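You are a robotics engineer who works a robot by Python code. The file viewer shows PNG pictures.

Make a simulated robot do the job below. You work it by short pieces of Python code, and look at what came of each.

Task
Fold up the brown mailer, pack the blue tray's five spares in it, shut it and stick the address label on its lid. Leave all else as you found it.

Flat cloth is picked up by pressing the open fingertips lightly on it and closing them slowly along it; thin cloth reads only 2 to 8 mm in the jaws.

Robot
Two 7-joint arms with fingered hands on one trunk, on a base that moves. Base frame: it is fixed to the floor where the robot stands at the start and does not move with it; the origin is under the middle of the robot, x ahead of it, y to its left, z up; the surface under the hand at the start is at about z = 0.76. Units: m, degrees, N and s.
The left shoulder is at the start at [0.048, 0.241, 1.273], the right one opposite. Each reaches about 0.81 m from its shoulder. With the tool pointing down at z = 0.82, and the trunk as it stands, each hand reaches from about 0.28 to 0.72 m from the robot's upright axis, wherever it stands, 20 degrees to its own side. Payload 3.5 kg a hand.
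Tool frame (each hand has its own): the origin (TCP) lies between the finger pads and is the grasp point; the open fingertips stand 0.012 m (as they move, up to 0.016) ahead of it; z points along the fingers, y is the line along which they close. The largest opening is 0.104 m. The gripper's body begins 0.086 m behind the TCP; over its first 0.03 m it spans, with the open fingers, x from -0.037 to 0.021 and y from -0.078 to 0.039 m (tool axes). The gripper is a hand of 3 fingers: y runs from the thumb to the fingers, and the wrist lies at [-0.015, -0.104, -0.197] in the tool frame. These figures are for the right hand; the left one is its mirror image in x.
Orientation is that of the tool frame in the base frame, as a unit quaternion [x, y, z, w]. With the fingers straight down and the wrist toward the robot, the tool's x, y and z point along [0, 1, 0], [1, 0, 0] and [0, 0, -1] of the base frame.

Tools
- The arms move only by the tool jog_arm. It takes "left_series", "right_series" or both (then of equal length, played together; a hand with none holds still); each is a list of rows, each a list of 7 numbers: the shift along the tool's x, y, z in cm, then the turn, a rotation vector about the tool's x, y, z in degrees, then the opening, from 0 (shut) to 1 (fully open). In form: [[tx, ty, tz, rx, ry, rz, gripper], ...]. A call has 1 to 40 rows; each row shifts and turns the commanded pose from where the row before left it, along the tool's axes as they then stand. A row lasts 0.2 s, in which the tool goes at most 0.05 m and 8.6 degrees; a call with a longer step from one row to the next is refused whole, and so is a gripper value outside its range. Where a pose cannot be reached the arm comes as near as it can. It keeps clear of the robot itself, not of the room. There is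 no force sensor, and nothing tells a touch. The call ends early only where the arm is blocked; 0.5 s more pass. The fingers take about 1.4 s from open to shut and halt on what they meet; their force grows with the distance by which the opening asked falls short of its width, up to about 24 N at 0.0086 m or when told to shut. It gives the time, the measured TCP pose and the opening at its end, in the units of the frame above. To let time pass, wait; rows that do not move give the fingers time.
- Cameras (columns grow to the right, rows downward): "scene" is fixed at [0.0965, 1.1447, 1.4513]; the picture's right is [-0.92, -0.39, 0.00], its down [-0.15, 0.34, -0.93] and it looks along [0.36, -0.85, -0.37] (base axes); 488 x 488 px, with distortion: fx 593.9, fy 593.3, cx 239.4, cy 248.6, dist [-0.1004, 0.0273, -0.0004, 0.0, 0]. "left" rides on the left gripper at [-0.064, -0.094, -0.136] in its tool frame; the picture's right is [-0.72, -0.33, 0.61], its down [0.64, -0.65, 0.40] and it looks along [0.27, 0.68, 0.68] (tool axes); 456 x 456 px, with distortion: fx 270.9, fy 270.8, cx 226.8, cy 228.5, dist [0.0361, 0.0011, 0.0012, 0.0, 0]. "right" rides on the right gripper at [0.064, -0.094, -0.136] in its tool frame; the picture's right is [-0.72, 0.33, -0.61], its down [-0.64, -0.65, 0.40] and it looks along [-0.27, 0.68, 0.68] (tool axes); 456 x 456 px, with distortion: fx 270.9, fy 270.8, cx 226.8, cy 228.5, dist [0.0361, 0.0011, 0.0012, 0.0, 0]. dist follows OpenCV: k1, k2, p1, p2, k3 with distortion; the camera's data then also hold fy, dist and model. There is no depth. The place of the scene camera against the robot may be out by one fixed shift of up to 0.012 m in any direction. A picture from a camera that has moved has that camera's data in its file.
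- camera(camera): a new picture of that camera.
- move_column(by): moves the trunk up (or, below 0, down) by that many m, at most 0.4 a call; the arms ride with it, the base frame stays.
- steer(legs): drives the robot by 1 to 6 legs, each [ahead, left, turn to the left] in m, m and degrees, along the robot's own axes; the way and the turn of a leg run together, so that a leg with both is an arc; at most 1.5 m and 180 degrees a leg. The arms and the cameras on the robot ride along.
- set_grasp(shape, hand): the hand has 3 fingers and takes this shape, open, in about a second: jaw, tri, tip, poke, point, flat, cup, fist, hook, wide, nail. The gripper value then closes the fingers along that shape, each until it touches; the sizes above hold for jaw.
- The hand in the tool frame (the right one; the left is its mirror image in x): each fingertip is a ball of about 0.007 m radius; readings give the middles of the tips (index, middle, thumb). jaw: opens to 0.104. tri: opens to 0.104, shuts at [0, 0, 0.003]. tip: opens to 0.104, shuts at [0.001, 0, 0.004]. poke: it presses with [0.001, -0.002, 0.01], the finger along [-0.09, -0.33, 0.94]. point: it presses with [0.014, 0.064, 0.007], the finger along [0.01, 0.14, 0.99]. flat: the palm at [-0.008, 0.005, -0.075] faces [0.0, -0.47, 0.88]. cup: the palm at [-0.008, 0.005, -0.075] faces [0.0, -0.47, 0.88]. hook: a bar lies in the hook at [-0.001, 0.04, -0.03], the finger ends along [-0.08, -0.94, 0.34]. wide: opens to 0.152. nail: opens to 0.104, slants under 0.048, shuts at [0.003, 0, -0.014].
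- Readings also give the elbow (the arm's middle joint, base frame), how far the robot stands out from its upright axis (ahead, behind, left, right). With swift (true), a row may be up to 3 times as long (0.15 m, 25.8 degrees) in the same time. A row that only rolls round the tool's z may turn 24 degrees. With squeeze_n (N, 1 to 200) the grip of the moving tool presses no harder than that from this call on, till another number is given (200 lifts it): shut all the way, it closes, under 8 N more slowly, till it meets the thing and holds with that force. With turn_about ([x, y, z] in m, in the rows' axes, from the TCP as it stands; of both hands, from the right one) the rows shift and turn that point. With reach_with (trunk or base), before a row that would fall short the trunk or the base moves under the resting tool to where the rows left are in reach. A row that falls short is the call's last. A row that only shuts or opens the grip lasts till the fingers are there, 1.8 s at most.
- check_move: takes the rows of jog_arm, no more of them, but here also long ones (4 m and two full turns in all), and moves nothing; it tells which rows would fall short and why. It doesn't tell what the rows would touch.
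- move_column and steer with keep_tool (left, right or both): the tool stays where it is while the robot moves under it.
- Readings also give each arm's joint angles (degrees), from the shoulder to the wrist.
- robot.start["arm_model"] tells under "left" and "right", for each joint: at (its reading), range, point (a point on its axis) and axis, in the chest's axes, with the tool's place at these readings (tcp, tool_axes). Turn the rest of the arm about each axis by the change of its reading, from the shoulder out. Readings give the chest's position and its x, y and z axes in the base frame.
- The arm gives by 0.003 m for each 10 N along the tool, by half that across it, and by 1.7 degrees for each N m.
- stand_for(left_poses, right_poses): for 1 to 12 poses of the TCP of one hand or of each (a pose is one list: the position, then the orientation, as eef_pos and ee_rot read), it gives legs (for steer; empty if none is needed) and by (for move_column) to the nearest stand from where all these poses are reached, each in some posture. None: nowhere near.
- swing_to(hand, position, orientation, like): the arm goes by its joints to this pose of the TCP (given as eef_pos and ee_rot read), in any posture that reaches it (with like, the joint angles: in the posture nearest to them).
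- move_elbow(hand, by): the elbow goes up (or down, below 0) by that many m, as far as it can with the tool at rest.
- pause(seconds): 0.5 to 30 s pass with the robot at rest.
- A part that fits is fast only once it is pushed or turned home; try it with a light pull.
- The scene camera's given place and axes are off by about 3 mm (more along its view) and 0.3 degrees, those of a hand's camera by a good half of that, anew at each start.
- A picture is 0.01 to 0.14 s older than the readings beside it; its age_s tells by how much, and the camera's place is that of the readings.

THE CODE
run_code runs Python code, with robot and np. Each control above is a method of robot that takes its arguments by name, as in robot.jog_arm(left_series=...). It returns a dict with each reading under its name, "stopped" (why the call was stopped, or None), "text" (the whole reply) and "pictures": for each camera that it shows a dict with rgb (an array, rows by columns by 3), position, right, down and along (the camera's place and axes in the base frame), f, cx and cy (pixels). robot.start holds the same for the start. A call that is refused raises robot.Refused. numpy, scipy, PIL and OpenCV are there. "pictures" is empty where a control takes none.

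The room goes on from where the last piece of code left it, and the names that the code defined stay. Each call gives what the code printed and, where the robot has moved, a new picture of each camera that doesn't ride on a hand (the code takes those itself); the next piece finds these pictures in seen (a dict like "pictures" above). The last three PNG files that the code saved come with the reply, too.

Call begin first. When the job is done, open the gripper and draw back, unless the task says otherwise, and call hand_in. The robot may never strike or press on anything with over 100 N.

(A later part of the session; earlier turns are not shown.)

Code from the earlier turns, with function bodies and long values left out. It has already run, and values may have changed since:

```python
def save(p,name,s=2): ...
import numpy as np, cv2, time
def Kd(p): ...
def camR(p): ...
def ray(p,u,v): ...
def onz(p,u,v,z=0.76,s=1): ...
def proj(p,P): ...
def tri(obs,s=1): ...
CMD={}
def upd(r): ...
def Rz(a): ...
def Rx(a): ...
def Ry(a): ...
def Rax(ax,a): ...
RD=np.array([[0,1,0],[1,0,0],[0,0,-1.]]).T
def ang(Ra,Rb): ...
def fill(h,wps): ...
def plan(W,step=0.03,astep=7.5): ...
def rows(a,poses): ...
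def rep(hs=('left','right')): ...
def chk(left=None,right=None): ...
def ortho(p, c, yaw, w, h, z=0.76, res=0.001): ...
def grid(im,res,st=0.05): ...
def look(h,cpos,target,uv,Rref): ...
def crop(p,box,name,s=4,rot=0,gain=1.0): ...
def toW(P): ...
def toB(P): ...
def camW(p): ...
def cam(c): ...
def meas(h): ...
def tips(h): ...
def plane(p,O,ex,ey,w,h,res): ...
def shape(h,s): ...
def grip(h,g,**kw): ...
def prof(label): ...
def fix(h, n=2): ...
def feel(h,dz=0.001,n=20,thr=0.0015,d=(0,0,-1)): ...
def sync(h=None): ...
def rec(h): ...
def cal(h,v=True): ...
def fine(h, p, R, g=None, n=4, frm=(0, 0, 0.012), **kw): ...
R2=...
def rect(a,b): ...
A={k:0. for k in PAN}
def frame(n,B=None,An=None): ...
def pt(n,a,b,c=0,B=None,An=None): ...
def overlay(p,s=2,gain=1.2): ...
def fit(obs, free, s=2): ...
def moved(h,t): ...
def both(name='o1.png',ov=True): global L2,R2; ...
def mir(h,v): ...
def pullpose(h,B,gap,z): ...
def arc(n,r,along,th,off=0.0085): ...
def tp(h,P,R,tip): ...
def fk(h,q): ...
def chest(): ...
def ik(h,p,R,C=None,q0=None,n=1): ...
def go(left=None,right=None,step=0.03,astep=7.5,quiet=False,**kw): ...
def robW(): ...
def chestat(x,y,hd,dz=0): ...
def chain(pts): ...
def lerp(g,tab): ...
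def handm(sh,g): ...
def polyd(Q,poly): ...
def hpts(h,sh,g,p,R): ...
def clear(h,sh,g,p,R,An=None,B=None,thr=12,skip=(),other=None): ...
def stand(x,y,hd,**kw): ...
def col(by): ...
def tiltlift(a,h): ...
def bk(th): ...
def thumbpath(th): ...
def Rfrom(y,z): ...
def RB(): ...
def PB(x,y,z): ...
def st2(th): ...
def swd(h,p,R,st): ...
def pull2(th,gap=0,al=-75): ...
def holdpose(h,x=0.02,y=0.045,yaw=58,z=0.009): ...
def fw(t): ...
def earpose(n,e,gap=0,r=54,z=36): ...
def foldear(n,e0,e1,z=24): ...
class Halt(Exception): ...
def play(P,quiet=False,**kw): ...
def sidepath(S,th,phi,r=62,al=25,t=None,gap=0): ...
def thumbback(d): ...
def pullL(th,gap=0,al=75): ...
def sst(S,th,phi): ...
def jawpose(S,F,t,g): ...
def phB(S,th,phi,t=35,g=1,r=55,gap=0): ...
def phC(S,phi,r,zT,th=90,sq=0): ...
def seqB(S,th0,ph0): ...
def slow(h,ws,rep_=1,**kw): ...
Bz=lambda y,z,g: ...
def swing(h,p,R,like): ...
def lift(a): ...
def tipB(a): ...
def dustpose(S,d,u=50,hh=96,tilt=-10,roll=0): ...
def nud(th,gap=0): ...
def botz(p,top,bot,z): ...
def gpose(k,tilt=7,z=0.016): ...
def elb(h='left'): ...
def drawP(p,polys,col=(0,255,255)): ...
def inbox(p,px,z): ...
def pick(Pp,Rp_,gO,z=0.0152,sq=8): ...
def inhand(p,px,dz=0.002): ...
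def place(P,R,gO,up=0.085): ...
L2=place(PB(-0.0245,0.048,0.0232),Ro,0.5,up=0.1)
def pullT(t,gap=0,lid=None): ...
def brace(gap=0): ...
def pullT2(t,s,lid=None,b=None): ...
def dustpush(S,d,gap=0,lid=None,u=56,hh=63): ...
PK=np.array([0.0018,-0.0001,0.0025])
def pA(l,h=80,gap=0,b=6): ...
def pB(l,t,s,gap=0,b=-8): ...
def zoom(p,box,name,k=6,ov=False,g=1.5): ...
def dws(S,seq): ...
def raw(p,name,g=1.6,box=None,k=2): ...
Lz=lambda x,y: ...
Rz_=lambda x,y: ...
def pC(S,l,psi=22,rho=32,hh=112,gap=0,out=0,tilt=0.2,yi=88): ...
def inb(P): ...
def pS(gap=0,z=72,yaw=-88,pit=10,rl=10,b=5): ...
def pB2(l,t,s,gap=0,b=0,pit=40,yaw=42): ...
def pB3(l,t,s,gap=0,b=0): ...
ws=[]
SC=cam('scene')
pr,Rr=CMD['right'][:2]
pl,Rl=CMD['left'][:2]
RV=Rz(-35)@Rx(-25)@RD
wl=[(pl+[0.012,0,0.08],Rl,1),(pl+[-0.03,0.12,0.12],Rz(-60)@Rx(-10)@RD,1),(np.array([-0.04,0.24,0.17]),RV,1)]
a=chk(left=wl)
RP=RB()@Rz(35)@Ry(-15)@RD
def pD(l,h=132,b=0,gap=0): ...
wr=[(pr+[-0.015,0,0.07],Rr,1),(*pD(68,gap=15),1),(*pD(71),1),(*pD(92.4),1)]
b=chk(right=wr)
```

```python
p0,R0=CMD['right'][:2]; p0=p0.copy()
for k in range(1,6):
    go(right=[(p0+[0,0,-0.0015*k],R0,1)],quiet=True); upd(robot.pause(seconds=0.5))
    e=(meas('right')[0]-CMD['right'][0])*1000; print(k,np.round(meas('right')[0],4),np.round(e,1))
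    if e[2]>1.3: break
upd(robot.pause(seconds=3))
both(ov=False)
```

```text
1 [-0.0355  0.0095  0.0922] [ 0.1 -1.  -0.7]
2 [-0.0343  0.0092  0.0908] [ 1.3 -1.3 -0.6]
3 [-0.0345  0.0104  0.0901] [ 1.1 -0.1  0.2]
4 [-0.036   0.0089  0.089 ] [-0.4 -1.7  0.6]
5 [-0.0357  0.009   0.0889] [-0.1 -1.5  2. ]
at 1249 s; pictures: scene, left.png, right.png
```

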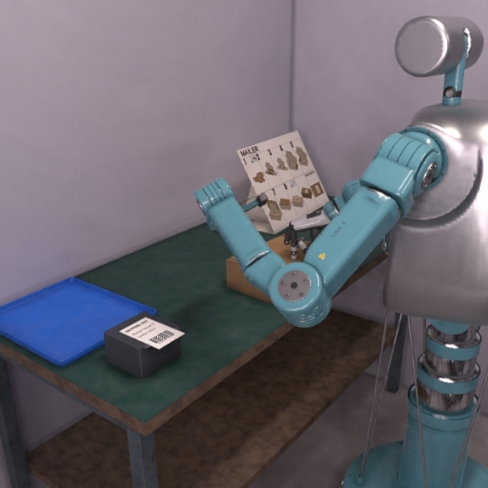

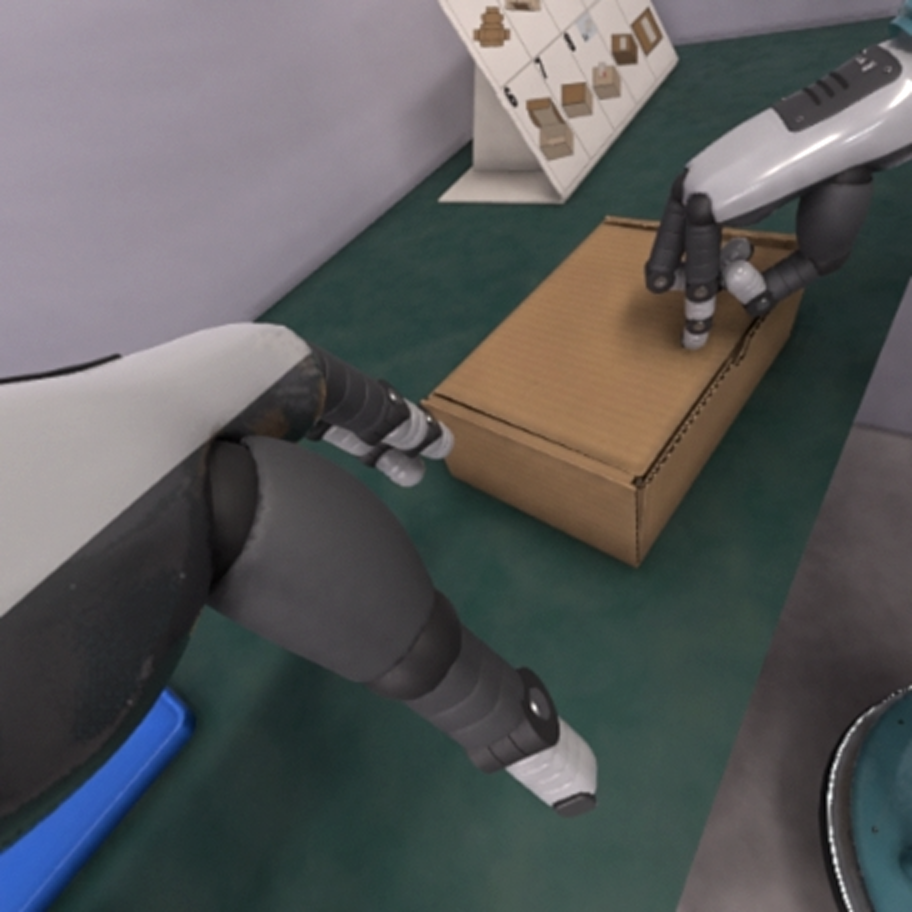

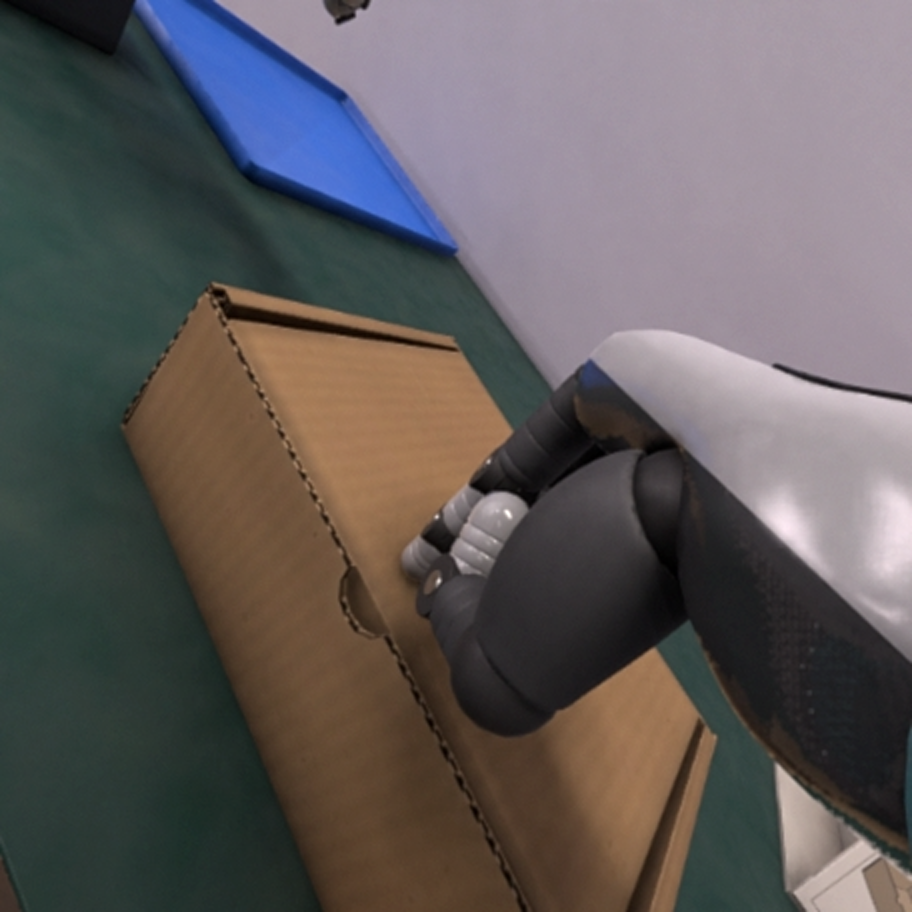

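```python
upd(robot.pause(seconds=4))
Lhome=L2
go(right=[(p0+[0,0,0.01],R0,1)],step=0.002)
go(right=[(p0+[-0.0,-0.01,0.05],R0,1)],step=0.01)
upd(robot.pause(seconds=5))
both(ov=False)
```

```text
right t 1255.5 pos [-0.0353  0.0094  0.1047] err mm [ 0.3 -1.1  0.3] aerr 0.2 w 0.0001 q [25.1, 14.7, -50.0, 121.3, 1.3, -72.7, 27.6]
right t 1257.0 pos [-0.0358 -0.0016  0.1441] err mm [-0.1 -2.1 -0.3] aerr 0.2 w 0.0001 q [28.8, 14.9, -47.8, 126.9, 5.5, -80.6, 27.1]
at 1262 s; pictures: scene, left.png, right.png
```

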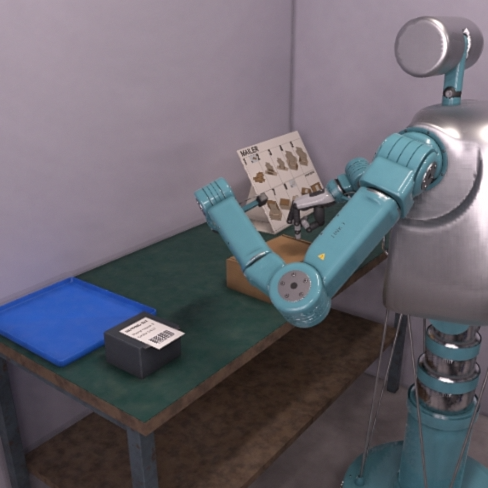

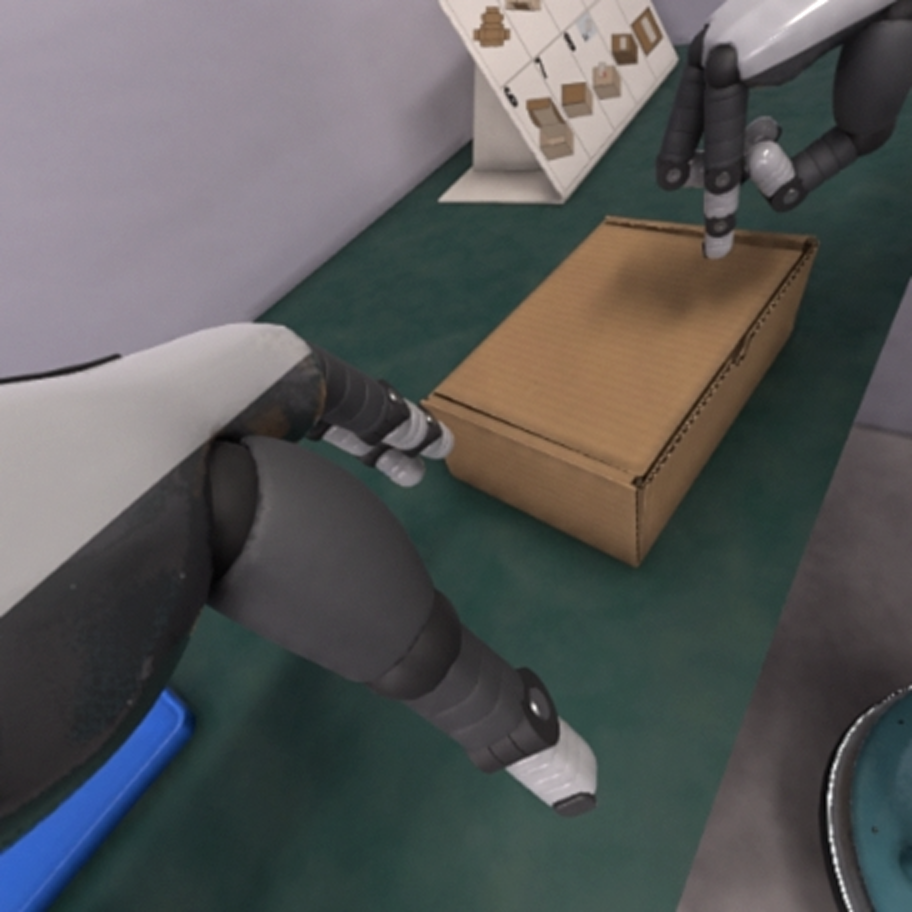

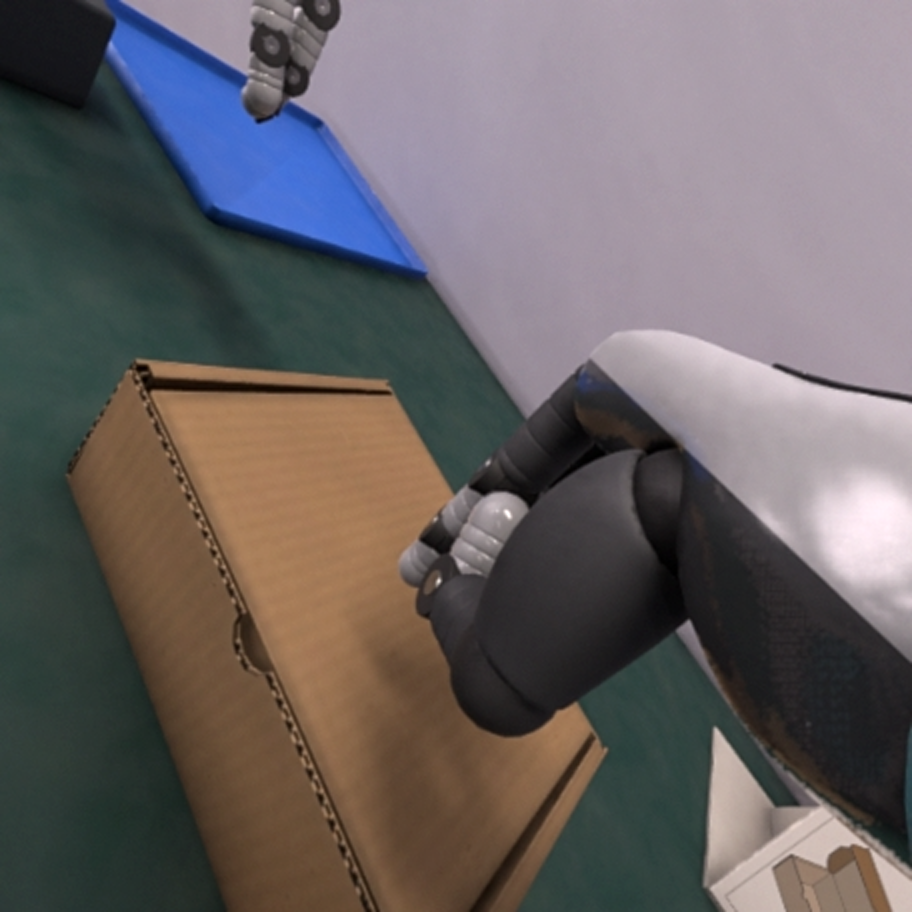

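```python
pr,Rr=CMD['right'][:2]
w=look('right',np.array([0.08,-0.33,0.22]),np.array([0.25,-0.42,0.07]),(330,130),Rr)
print(w)
```

```text
(array([ 0.1034, -0.4039,  0.0599]), array([[ 0.1018,  0.9031, -0.4172],
       [ 0.9942, -0.1074,  0.0099],
       [-0.0359, -0.4158, -0.9087]]))
at 1262 s; pictures: none, as the robot has not moved
```

```python
c1=onz(L2,562,203,0,2); c2=onz(L2,680,62,0,2); print(c1,c2, onz(L2,607,80,0.04,2))
tg=(c1+c2)/2+[0.02,0,0.05]
for cp in ([0.03,-0.30,0.22],[0.05,-0.33,0.2]):
    w=look('right',np.array(cp),tg,(300,110),Rz(0)@Ry(-10)@RD); print(np.round(w[0],3),np.round(w[1],2),swd('right',*w,(-0.465,0,0)), min((X[:,2]-r).min() for X,r in hpts('right','poke',0,*w).values()))
    r=chk(right=[(np.array([-0.03,-0.2,0.17]),Rr,1),(*w,1)])
```

```text
[ 0.2279 -0.2905  0.    ] [ 0.2468 -0.7067  0.    ] [ 0.2876 -0.5439  0.04  ]
[ 0.049 -0.399  0.074] [[ 0.45  0.86 -0.25]
 [ 0.89 -0.46  0.02]
 [-0.1  -0.23 -0.97]] 0.4442443232653769 59.0223660785326
every row is in reach
right fingertips at the last pose, as now bent (base frame): [[0.508, -0.658, 0.83], [0.509, -0.668, 0.881], [0.519, -0.657, 0.873]]
[ 0.073 -0.427  0.053] [[ 0.43  0.87 -0.24]
 [ 0.9  -0.44  0.02]
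 [-0.08 -0.23 -0.97]] 0.4800397942293943 38.489389848152804
every row is in reach
right fingertips at the last pose, as now bent (base frame): [[0.524, -0.691, 0.81], [0.526, -0.701, 0.86], [0.535, -0.69, 0.853]]
at 1262 s; pictures: scene
```

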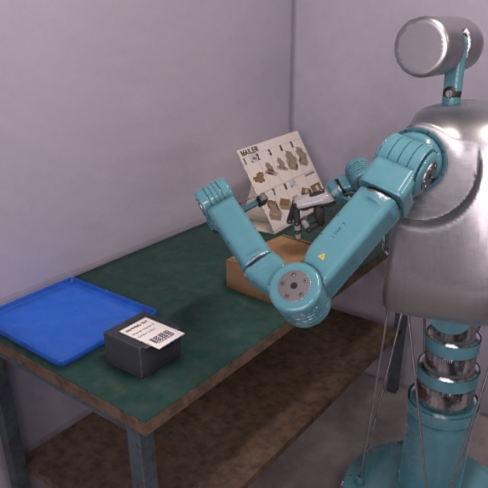

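```python
w=look('right',np.array([0.08,-0.40,0.23]),tg,(300,110),Rz(0)@Ry(-10)@RD); print(np.round(w[0],3), min((X[:,2]-r).min() for X,r in hpts('right','poke',0,*w).values()), max((X[:,0]+r).max() for X,r in hpts('right','poke',0,*w).values()))
ws=[(np.array([-0.03,-0.2,0.17]),Rr,1),(w[0]+[-0.03,0.05,0.05],w[1],1),(*w,1)]
r=chk(right=ws)
if 'every row' in r['text']:
    go(right=ws,step=0.03); upd(robot.pause(seconds=0.5))
    C1=cam('right'); raw(C1,'a.png',g=1.0)
```

```text
[ 0.091 -0.474  0.069] 53.221673789304 164.00004058864792
every row is in reach
right fingertips at the last pose, as now bent (base frame): [[0.53, -0.74, 0.826], [0.54, -0.757, 0.873], [0.546, -0.744, 0.867]]
right t 1266.3 pos [ 0.0913 -0.4737  0.0656] err mm [ 0.7  0.2 -3. ] aerr 0.2 w 0.0001 q [59.1, 38.3, -28.6, 47.6, 42.8, -80.4, 7.2]
at 1267 s; pictures: scene, a.png
```

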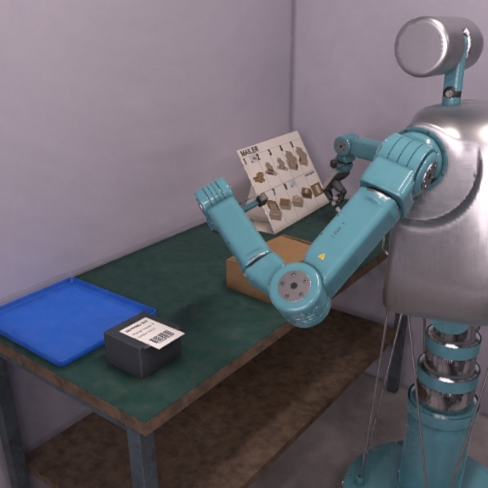

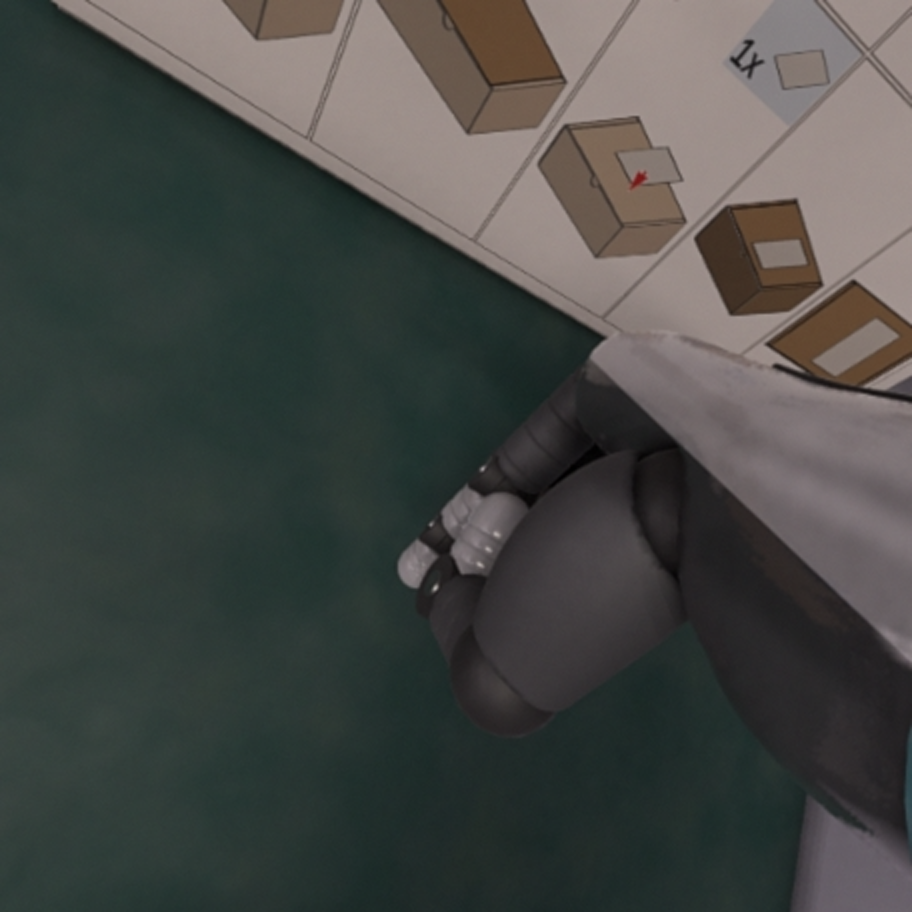

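```python
raw(C1,'a.png',g=1.3,box=(680,180,912,412),k=4)
```

```text
at 1267 s; pictures: a.png
```

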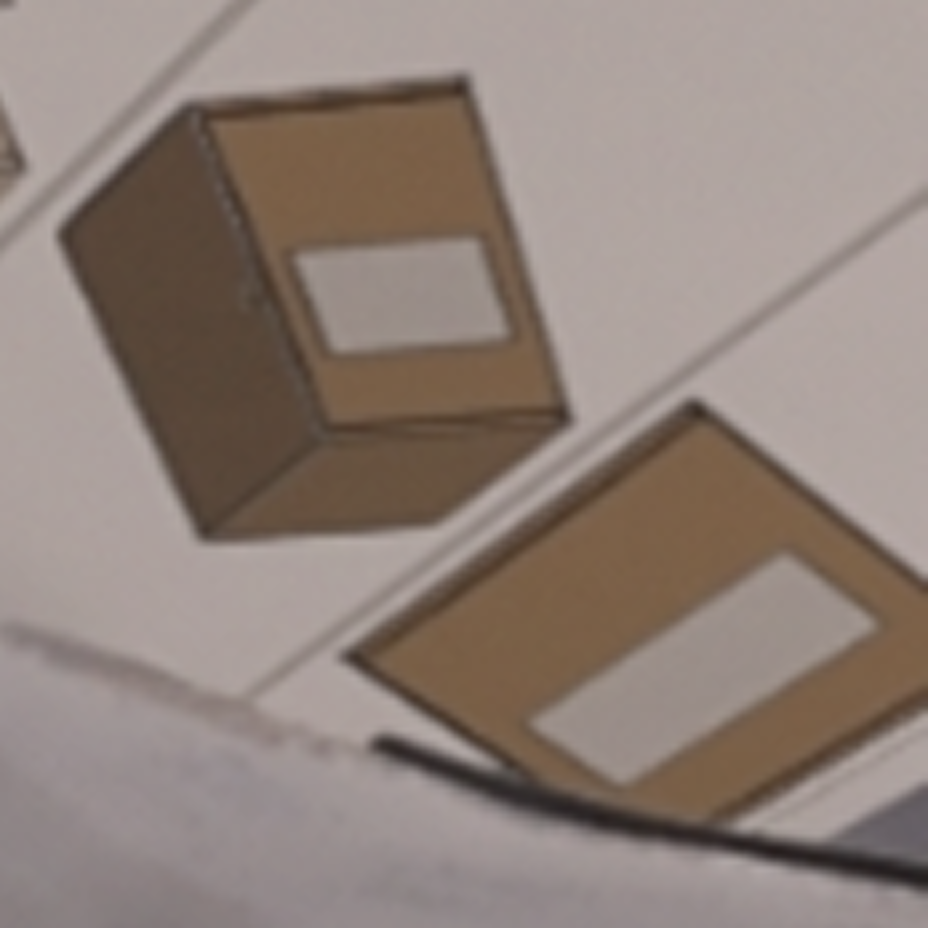

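```python
src=np.float32([(197,103),(467,78),(570,418),(326,440)]); dst=np.float32([(-77,122),(77,122),(77,-122),(-77,-122)])
H=cv2.getPerspectiveTransform(src,dst)
Lb=cv2.perspectiveTransform(np.float32([[(289,249),(482,234),(516,342),(331,356)]]),H)[0]; print(np.round(Lb),Lb.mean(0))
ws=[(w[0]+[-0.03,0.05,0.06],w[1],1),(np.array([-0.03,-0.22,0.17]),Rr,1)]
go(right=ws,step=0.03)
RL=Rz(0)@Ry(-62)@RD
print(RL)
for st in [(-0.5,0.2,0),(-0.5,0.1,0),(-0.5,0.0,0),(-0.55,0.1,0)]:
    for p in ([-0.042,0.505,0.073],[-0.03,-0.02,0.12]):
        q,e,pts=ik('left',np.array(p),RL,C=chestat(*st),q0=[10,30,-10,110,45,-30,0]); print(st,p,round(float(swd('left',p,RL,st)),3),np.round(q),round(e,1),np.round(pts[3],2))
```

```text
[[-56.  20.]
 [ 58.  18.]
 [ 58. -61.]
 [-55. -59.]] [  1.431  -20.3773]
right t 1269.7 pos [-0.0304 -0.2213  0.1706] err mm [-0.4 -1.3  0.6] aerr 0.2 w 0.0001 q [12.9, 54.4, -13.9, 135.2, 44.9, -59.4, 17.0]
[[ 0.      0.4695  0.8829]
 [ 1.      0.      0.    ]
 [ 0.      0.8829 -0.4695]]
(-0.5, 0.2, 0) [-0.042, 0.505, 0.073] 0.406 [-17.  18.  -1. 103.  31.  23. -14.] 0.0 [-0.53  0.54  0.16]
(-0.5, 0.2, 0) [-0.03, -0.02, 0.12] 0.577 [ 39. -22. -90.  56. 112.  79. -78.] 26.3 [-0.3  0.3  0.2]
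(-0.5, 0.1, 0) [-0.042, 0.505, 0.073] 0.436 [-18.  33.   2.  95.  33.  29.  -1.] 0.0 [-0.52  0.51  0.19]
(-0.5, 0.1, 0) [-0.03, -0.02, 0.12] 0.503 [  5. -22. -47.  72.  59.  51. -79.] 0.0 [-0.43  0.21  0.16]
(-0.5, 0.0, 0) [-0.042, 0.505, 0.073] 0.485 [-15.  45.   1.  79.  34.  40.  14.] 0.0 [-0.49  0.46  0.23]
(-0.5, 0.0, 0) [-0.03, -0.02, 0.12] 0.44 [-11. -22. -27.  94.  33.  27. -62.] 0.0 [-0.5   0.12  0.17]
(-0.55, 0.1, 0) [-0.042, 0.505, 0.073] 0.458 [-7. 33. -2. 88. 34. 27. -1.] 0.0 [-0.52  0.51  0.18]
(-0.55, 0.1, 0) [-0.03, -0.02, 0.12] 0.523 [ 16. -22. -47.  64.  67.  52. -78.] 0.0 [-0.43  0.21  0.17]
at 1270 s; pictures: scene
```

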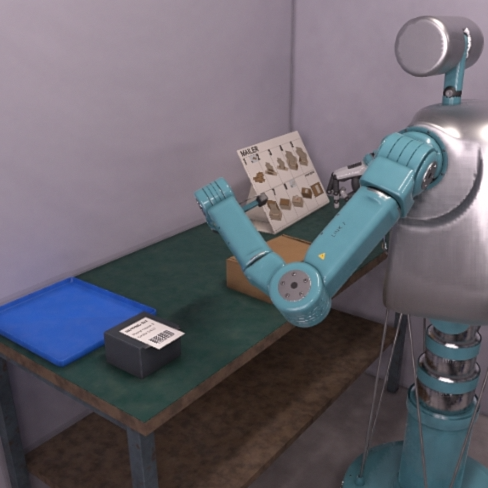

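```python
stand(-0.53,0.24,0)
print(np.round(meas('left')[0],3),np.round(meas('right')[0],3))
LC=np.array([-0.02,0.505,0.073])
wl_=look('left',np.array([-0.12,0.52,0.27]),LC,(130,120),Rz(0)@Ry(-25)@RD)
wr_=look('right',np.array([-0.10,0.20,0.16]),LC,(150,130),Rz(50)@Ry(-40)@RD)
for h,w,sh in (('left',wl_,'jaw'),('right',wr_,'poke')):
    print(h,np.round(w[0],3),np.round(w[1],2).tolist(),round(float(swd(h,*w,(-0.53,0.24,0))),3),{k:np.round([X[:,2].min(),X[:,1].min(),X[:,1].max()]).tolist() for k,(X,r) in hpts(h,sh,1,*w).items()})
```

```text
stand (array([-0.5277,  0.2428]), -0.3000000000000007) None []
[-0.103  0.484  0.172] [-0.092  0.025  0.171]
left [-0.152  0.529  0.095] [[0.03, 0.68, -0.73], [0.95, -0.26, -0.2], [-0.32, -0.69, -0.65]] 0.431 {'index': [55.0, 508.0, 528.0], 'middle': [49.0, 524.0, 546.0], 'thumb': [134.0, 544.0, 553.0], 'palm': [127.0, 533.0, 577.0], 'wrist': [236.0, 588.0, 610.0], 'cam': [280.0, 521.0, 550.0]}
right [0.018 0.305 0.078] [[-0.92, 0.37, 0.17], [0.4, 0.83, 0.38], [-0.0, 0.42, -0.91]] 0.497 {'index': [76.0, 308.0, 316.0], 'middle': [107.0, 281.0, 316.0], 'thumb': [90.0, 247.0, 294.0], 'palm': [164.0, 216.0, 298.0], 'wrist': [185.0, 137.0, 186.0], 'cam': [165.0, 175.0, 192.0]}
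at 1272 s; pictures: scene
```

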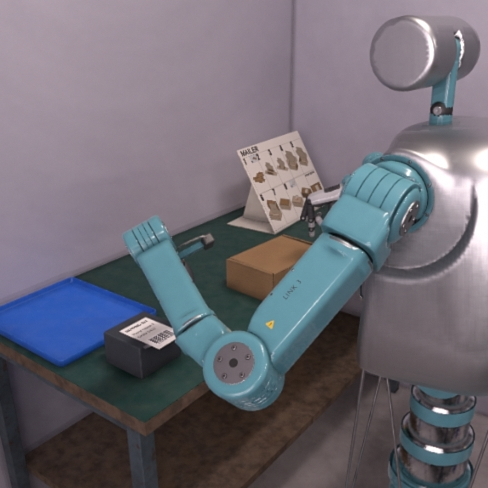

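```python
wr_=look('right',np.array([-0.12,0.22,0.19]),LC,(150,130),Rz(50)@Ry(-40)@RD); print(np.round(wr_[0],3))
wl_=(np.array([-0.13,0.52,0.13]),Rz(-5)@Ry(-35)@RD)
wr=[(np.array([-0.05,0.17,0.17]),CMD['right'][1],1),(*wr_,1)]
a=chk(left=[(*wl_,1)]); b=chk(right=wr)
if 'every row' in a['text'] and 'every row' in b['text']:
    go(left=[(*wl_,1)],right=wr,step=0.025); upd(robot.pause(seconds=0.6))
both(ov=False)
```

```text
[0.003 0.307 0.095]
every row is in reach
left fingertips at the last pose, as now bent (base frame): [[0.599, 0.257, 0.921], [0.606, 0.273, 0.92], [0.508, 0.294, 0.855]]
every row is in reach
right fingertips at the last pose, as now bent (base frame): [[0.632, 0.039, 0.853], [0.625, 0.017, 0.899], [0.616, 0.03, 0.894]]
left t 1275.3 pos [-0.1318  0.5239  0.129 ] err mm [-1.8  3.9 -1. ] aerr 0.3 w 0.101 q [-26.9, 14.3, 11.4, 140.5, 19.8, -34.6, -1.0]
right t 1275.3 pos [0.003  0.307  0.0969] err mm [0.1 0.2 1.8] aerr 0.3 w 0.0001 q [47.6, 12.7, -51.9, 85.2, 51.7, -46.5, -17.0]
at 1276 s; pictures: scene, left.png, right.png
```

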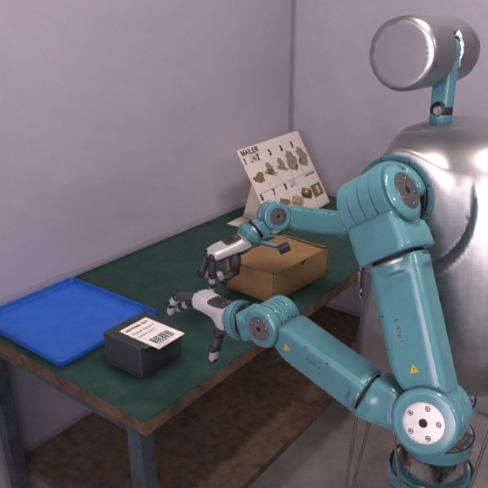

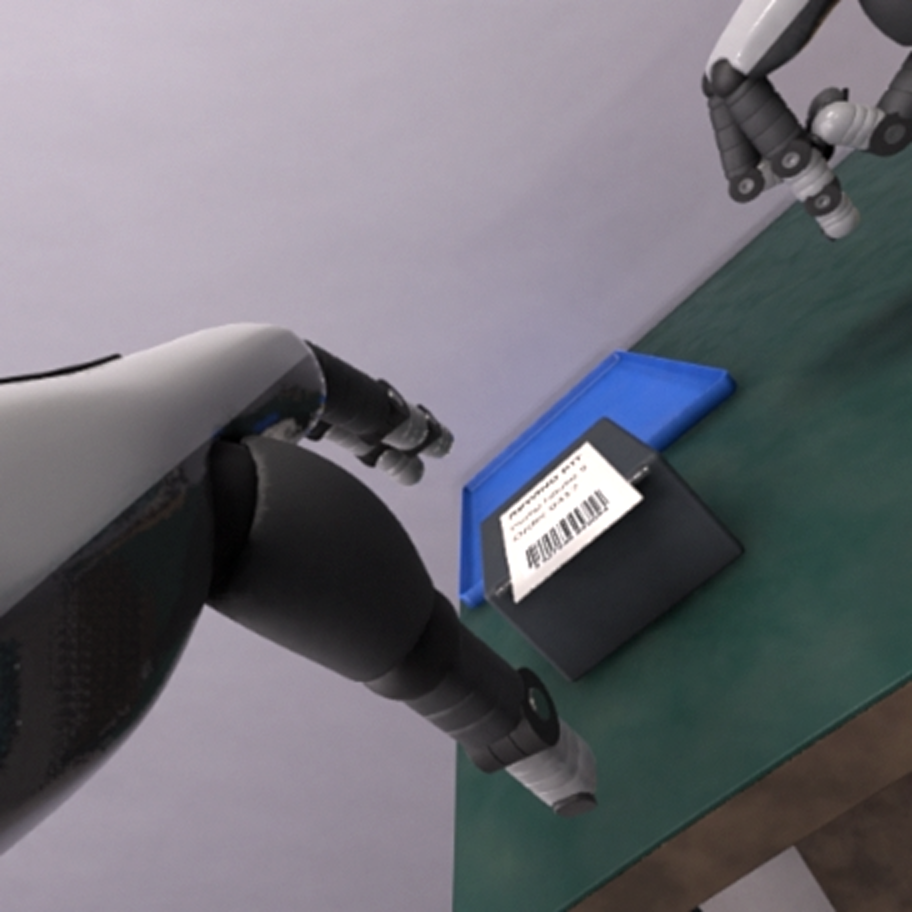

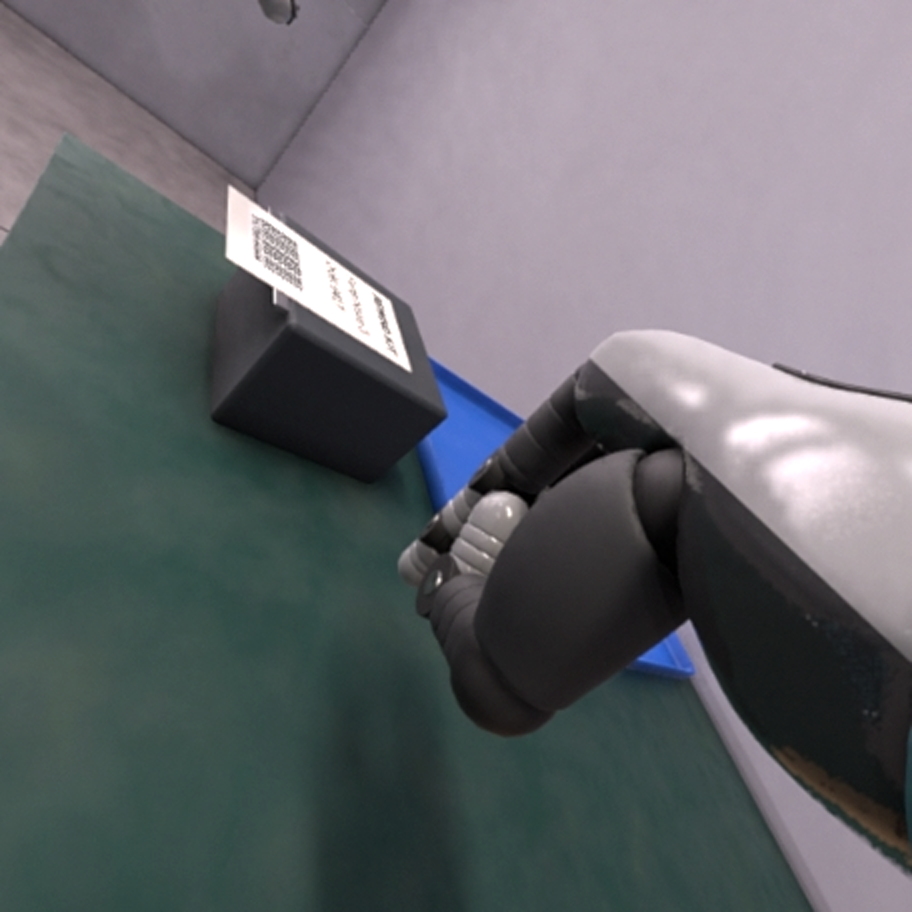

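```python
T={'nearL':((516,601),(229,186)),'nearR':((643,497),(226,257)),'farR':((588,443),(411,371)),'farL':((501,517),(391,301)),'peelR':((648,467),(276,302)),'dispFRtop':((660,455),(292,320)),'dispFRbot':((744,548),(213,418))}
LQ={}
for k,(a,b) in T.items():
    P,e=tri([(L2,*a),(R2,*b)],2); LQ[k]=P; print(k,np.round(P*1000,1),np.round(np.array(e)*1000,1))
raw(L2,'a.png',g=1.5,box=(470,400,770,700),k=3); raw(R2,'b.png',g=1.5,box=(190,170,490,490),k=3)
```

```text
nearL [-56.1 545.1  74.3] [0. 0.]
nearR [-57.  468.3  74.4] [0.3 0.3]
farR [ 57.2 468.7  74.2] [0.8 0.8]
farL [ 59.1 545.4  74.4] [0.6 0.6]
peelR [-32.5 456.4  73.6] [0.7 0.7]
dispFRtop [-25.2 448.2  72.6] [2.1 2.1]
dispFRbot [-23.3 447.8   1.4] [0.5 0.5]
at 1276 s; pictures: a.png, b.png
```

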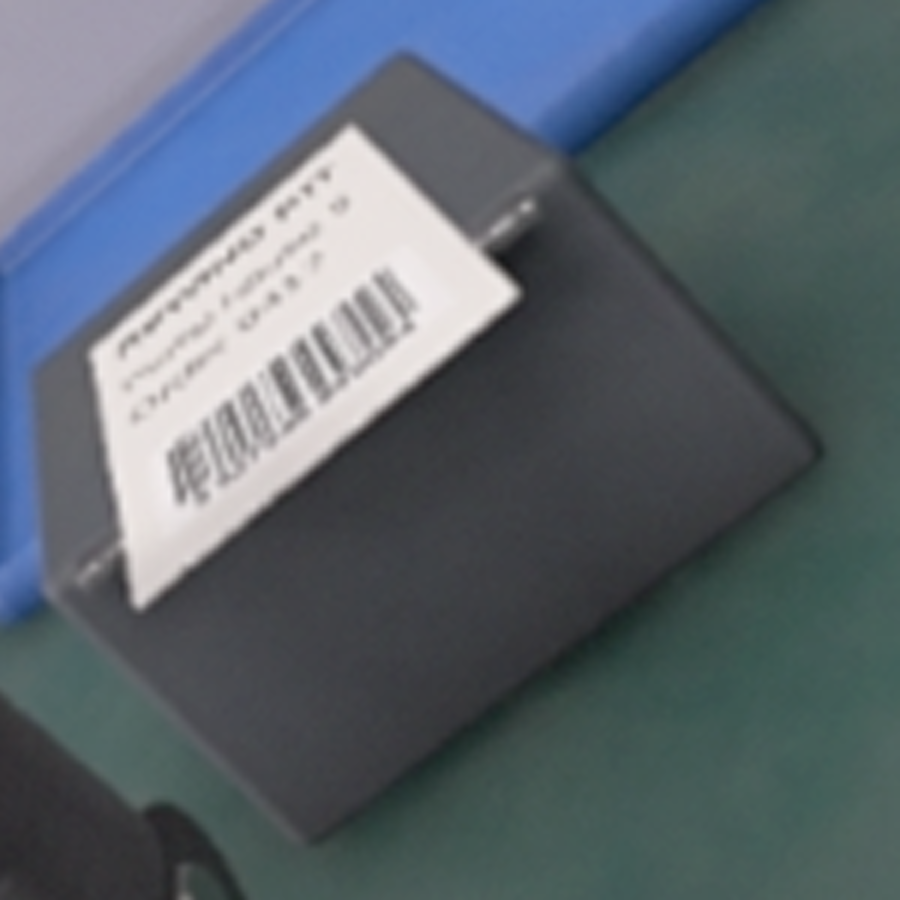

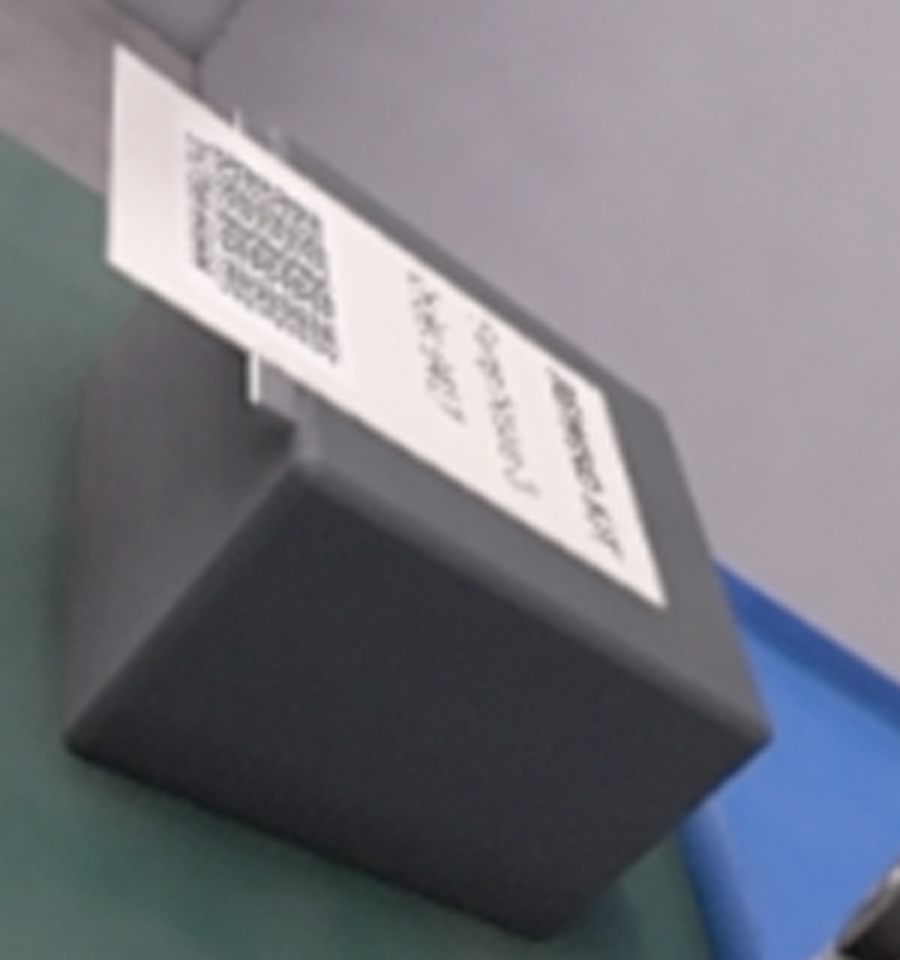

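```python
RL=Rz(-0.5)@Ry(-80)@RD
GP=np.array([-0.049,0.5068,0.0742])
for g in (0.3,0): print({k:np.round([(X[:,2]-r)[X[:,0]+r>-127].min() if (X[:,0]+r>-127).any() else 999,(X[:,0]+r).max()]).tolist() for k,(X,r) in hpts('left','jaw',g,GP,RL).items()})
wl=[(np.array([-0.115,0.51,0.10]),Rz(-2)@Ry(-60)@RD,0.3),(GP+[-0.04,0,0.002],RL,0.3)]
a=chk(left=wl+[(GP,RL,0.3),(GP+[-0.03,0,0.06],RL,0.3),(GP+[-0.03,-0.1,0.09],Ry(-70)@RD,0.3)])
if 'every row' in a['text']:
    go(left=wl,step=0.02); upd(robot.pause(seconds=0.8)); rep(['left']); print(tips('left'))
both(ov=False)
```

```text
{'index': [88.0, -34.0], 'middle': [88.0, -34.0], 'thumb': [36.0, -43.0], 'palm': [80.0, -113.0], 'wrist': [999.0, -172.0], 'cam': [999.0, -188.0]}
{'index': [73.0, -36.0], 'middle': [73.0, -36.0], 'thumb': [44.0, -40.0], 'palm': [80.0, -113.0], 'wrist': [999.0, -172.0], 'cam': [999.0, -188.0]}
every row is in reach
left fingertips at the last pose, as now bent (base frame): [[0.597, 0.145, 0.978], [0.602, 0.161, 0.978], [0.557, 0.161, 0.867]]
left t 1277.8 pos [-0.0884  0.509   0.0769] err mm [0.6 2.2 0.7] aerr 0.3 w 0.0301 q [-13.9, 10.4, -3.8, 88.1, 13.2, 51.4, -4.4]
left t 1278.6 pos [-0.0884  0.5095  0.0764] err mm [0.6 2.7 0.2] aerr 0.2 w 0.0313 q [-14.0, 10.5, -3.8, 88.2, 13.2, 51.2, -4.3]
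[[-0.0804  0.5027  0.099 ]
 [-0.0804  0.5206  0.0981]
 [-0.0898  0.509   0.0521]]
at 1279 s; pictures: scene, left.png, right.png
```

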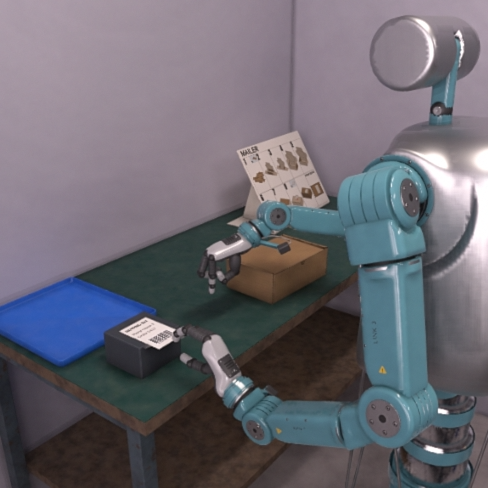

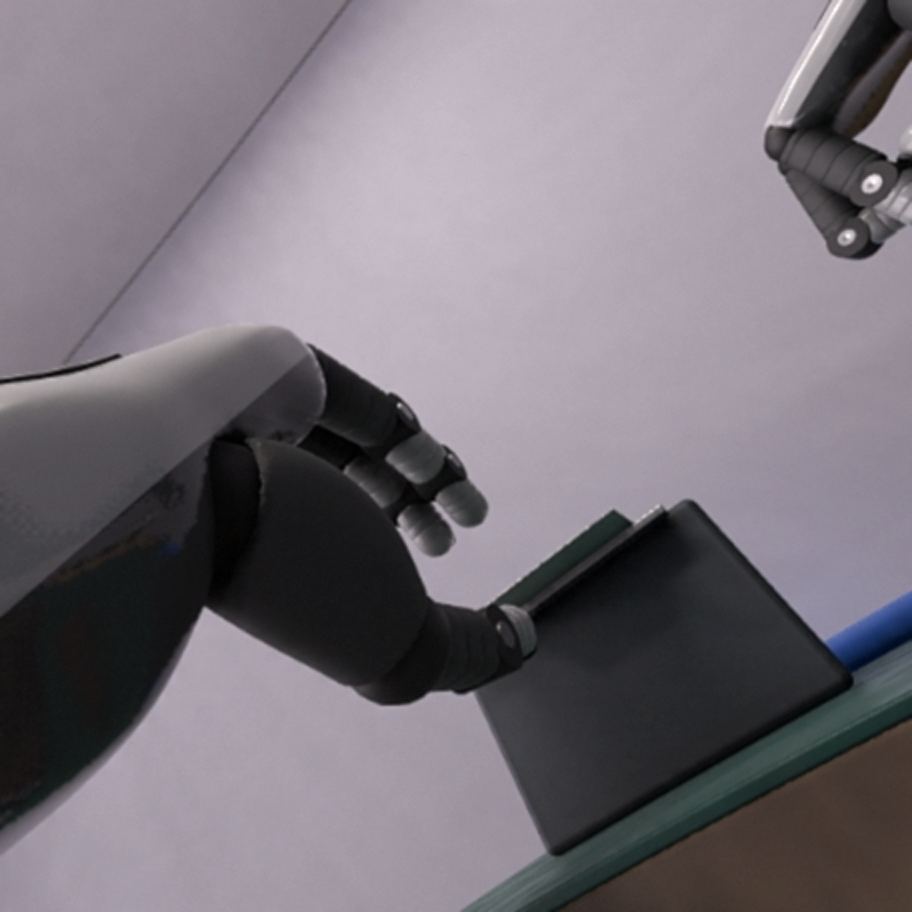

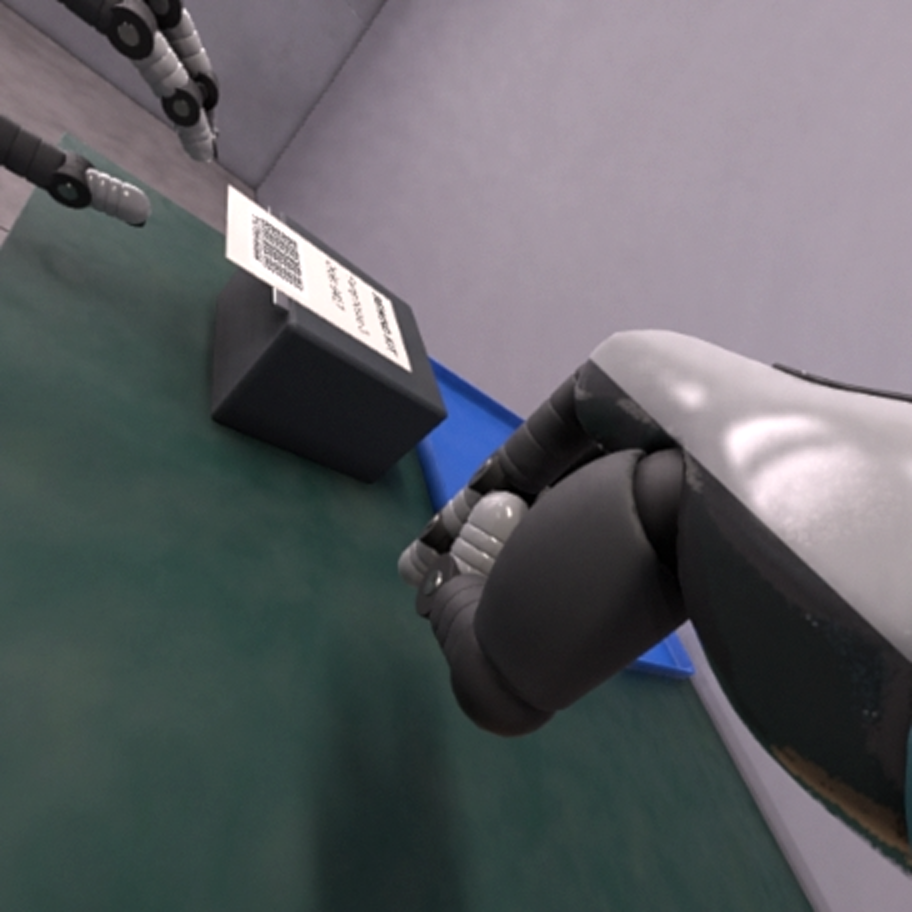

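```python
GP=np.array([-0.0485,0.5055,0.0745])
go(left=[(GP,RL,0.3)],step=0.008); grip('left',0.12); upd(robot.pause(seconds=0.8)); rep(['left']); print(tips('left'))
both(ov=False); raw(R2,'right.png',g=1.3,box=(100,70,420,390),k=3); raw(L2,'left.png',g=1.8,box=(360,400,680,720),k=3)
```

```text
left t 1280.5 pos [-0.0488  0.5084  0.0765] err mm [-0.3  2.9  2. ] aerr 0.2 w 0.0313 q [-6.7, 12.0, -6.8, 83.1, 16.9, 49.8, -6.6]
left t 1283.4 pos [-0.0478  0.508   0.0746] err mm [0.7 2.5 0.1] aerr 0.2 w 0.0124 q [-6.8, 11.9, -6.8, 83.1, 16.9, 49.8, -6.8]
[[-0.0422  0.5014  0.0861]
 [-0.0414  0.5191  0.0861]
 [-0.0473  0.5077  0.0601]]
at 1283 s; pictures: scene, right.png, left.png
```

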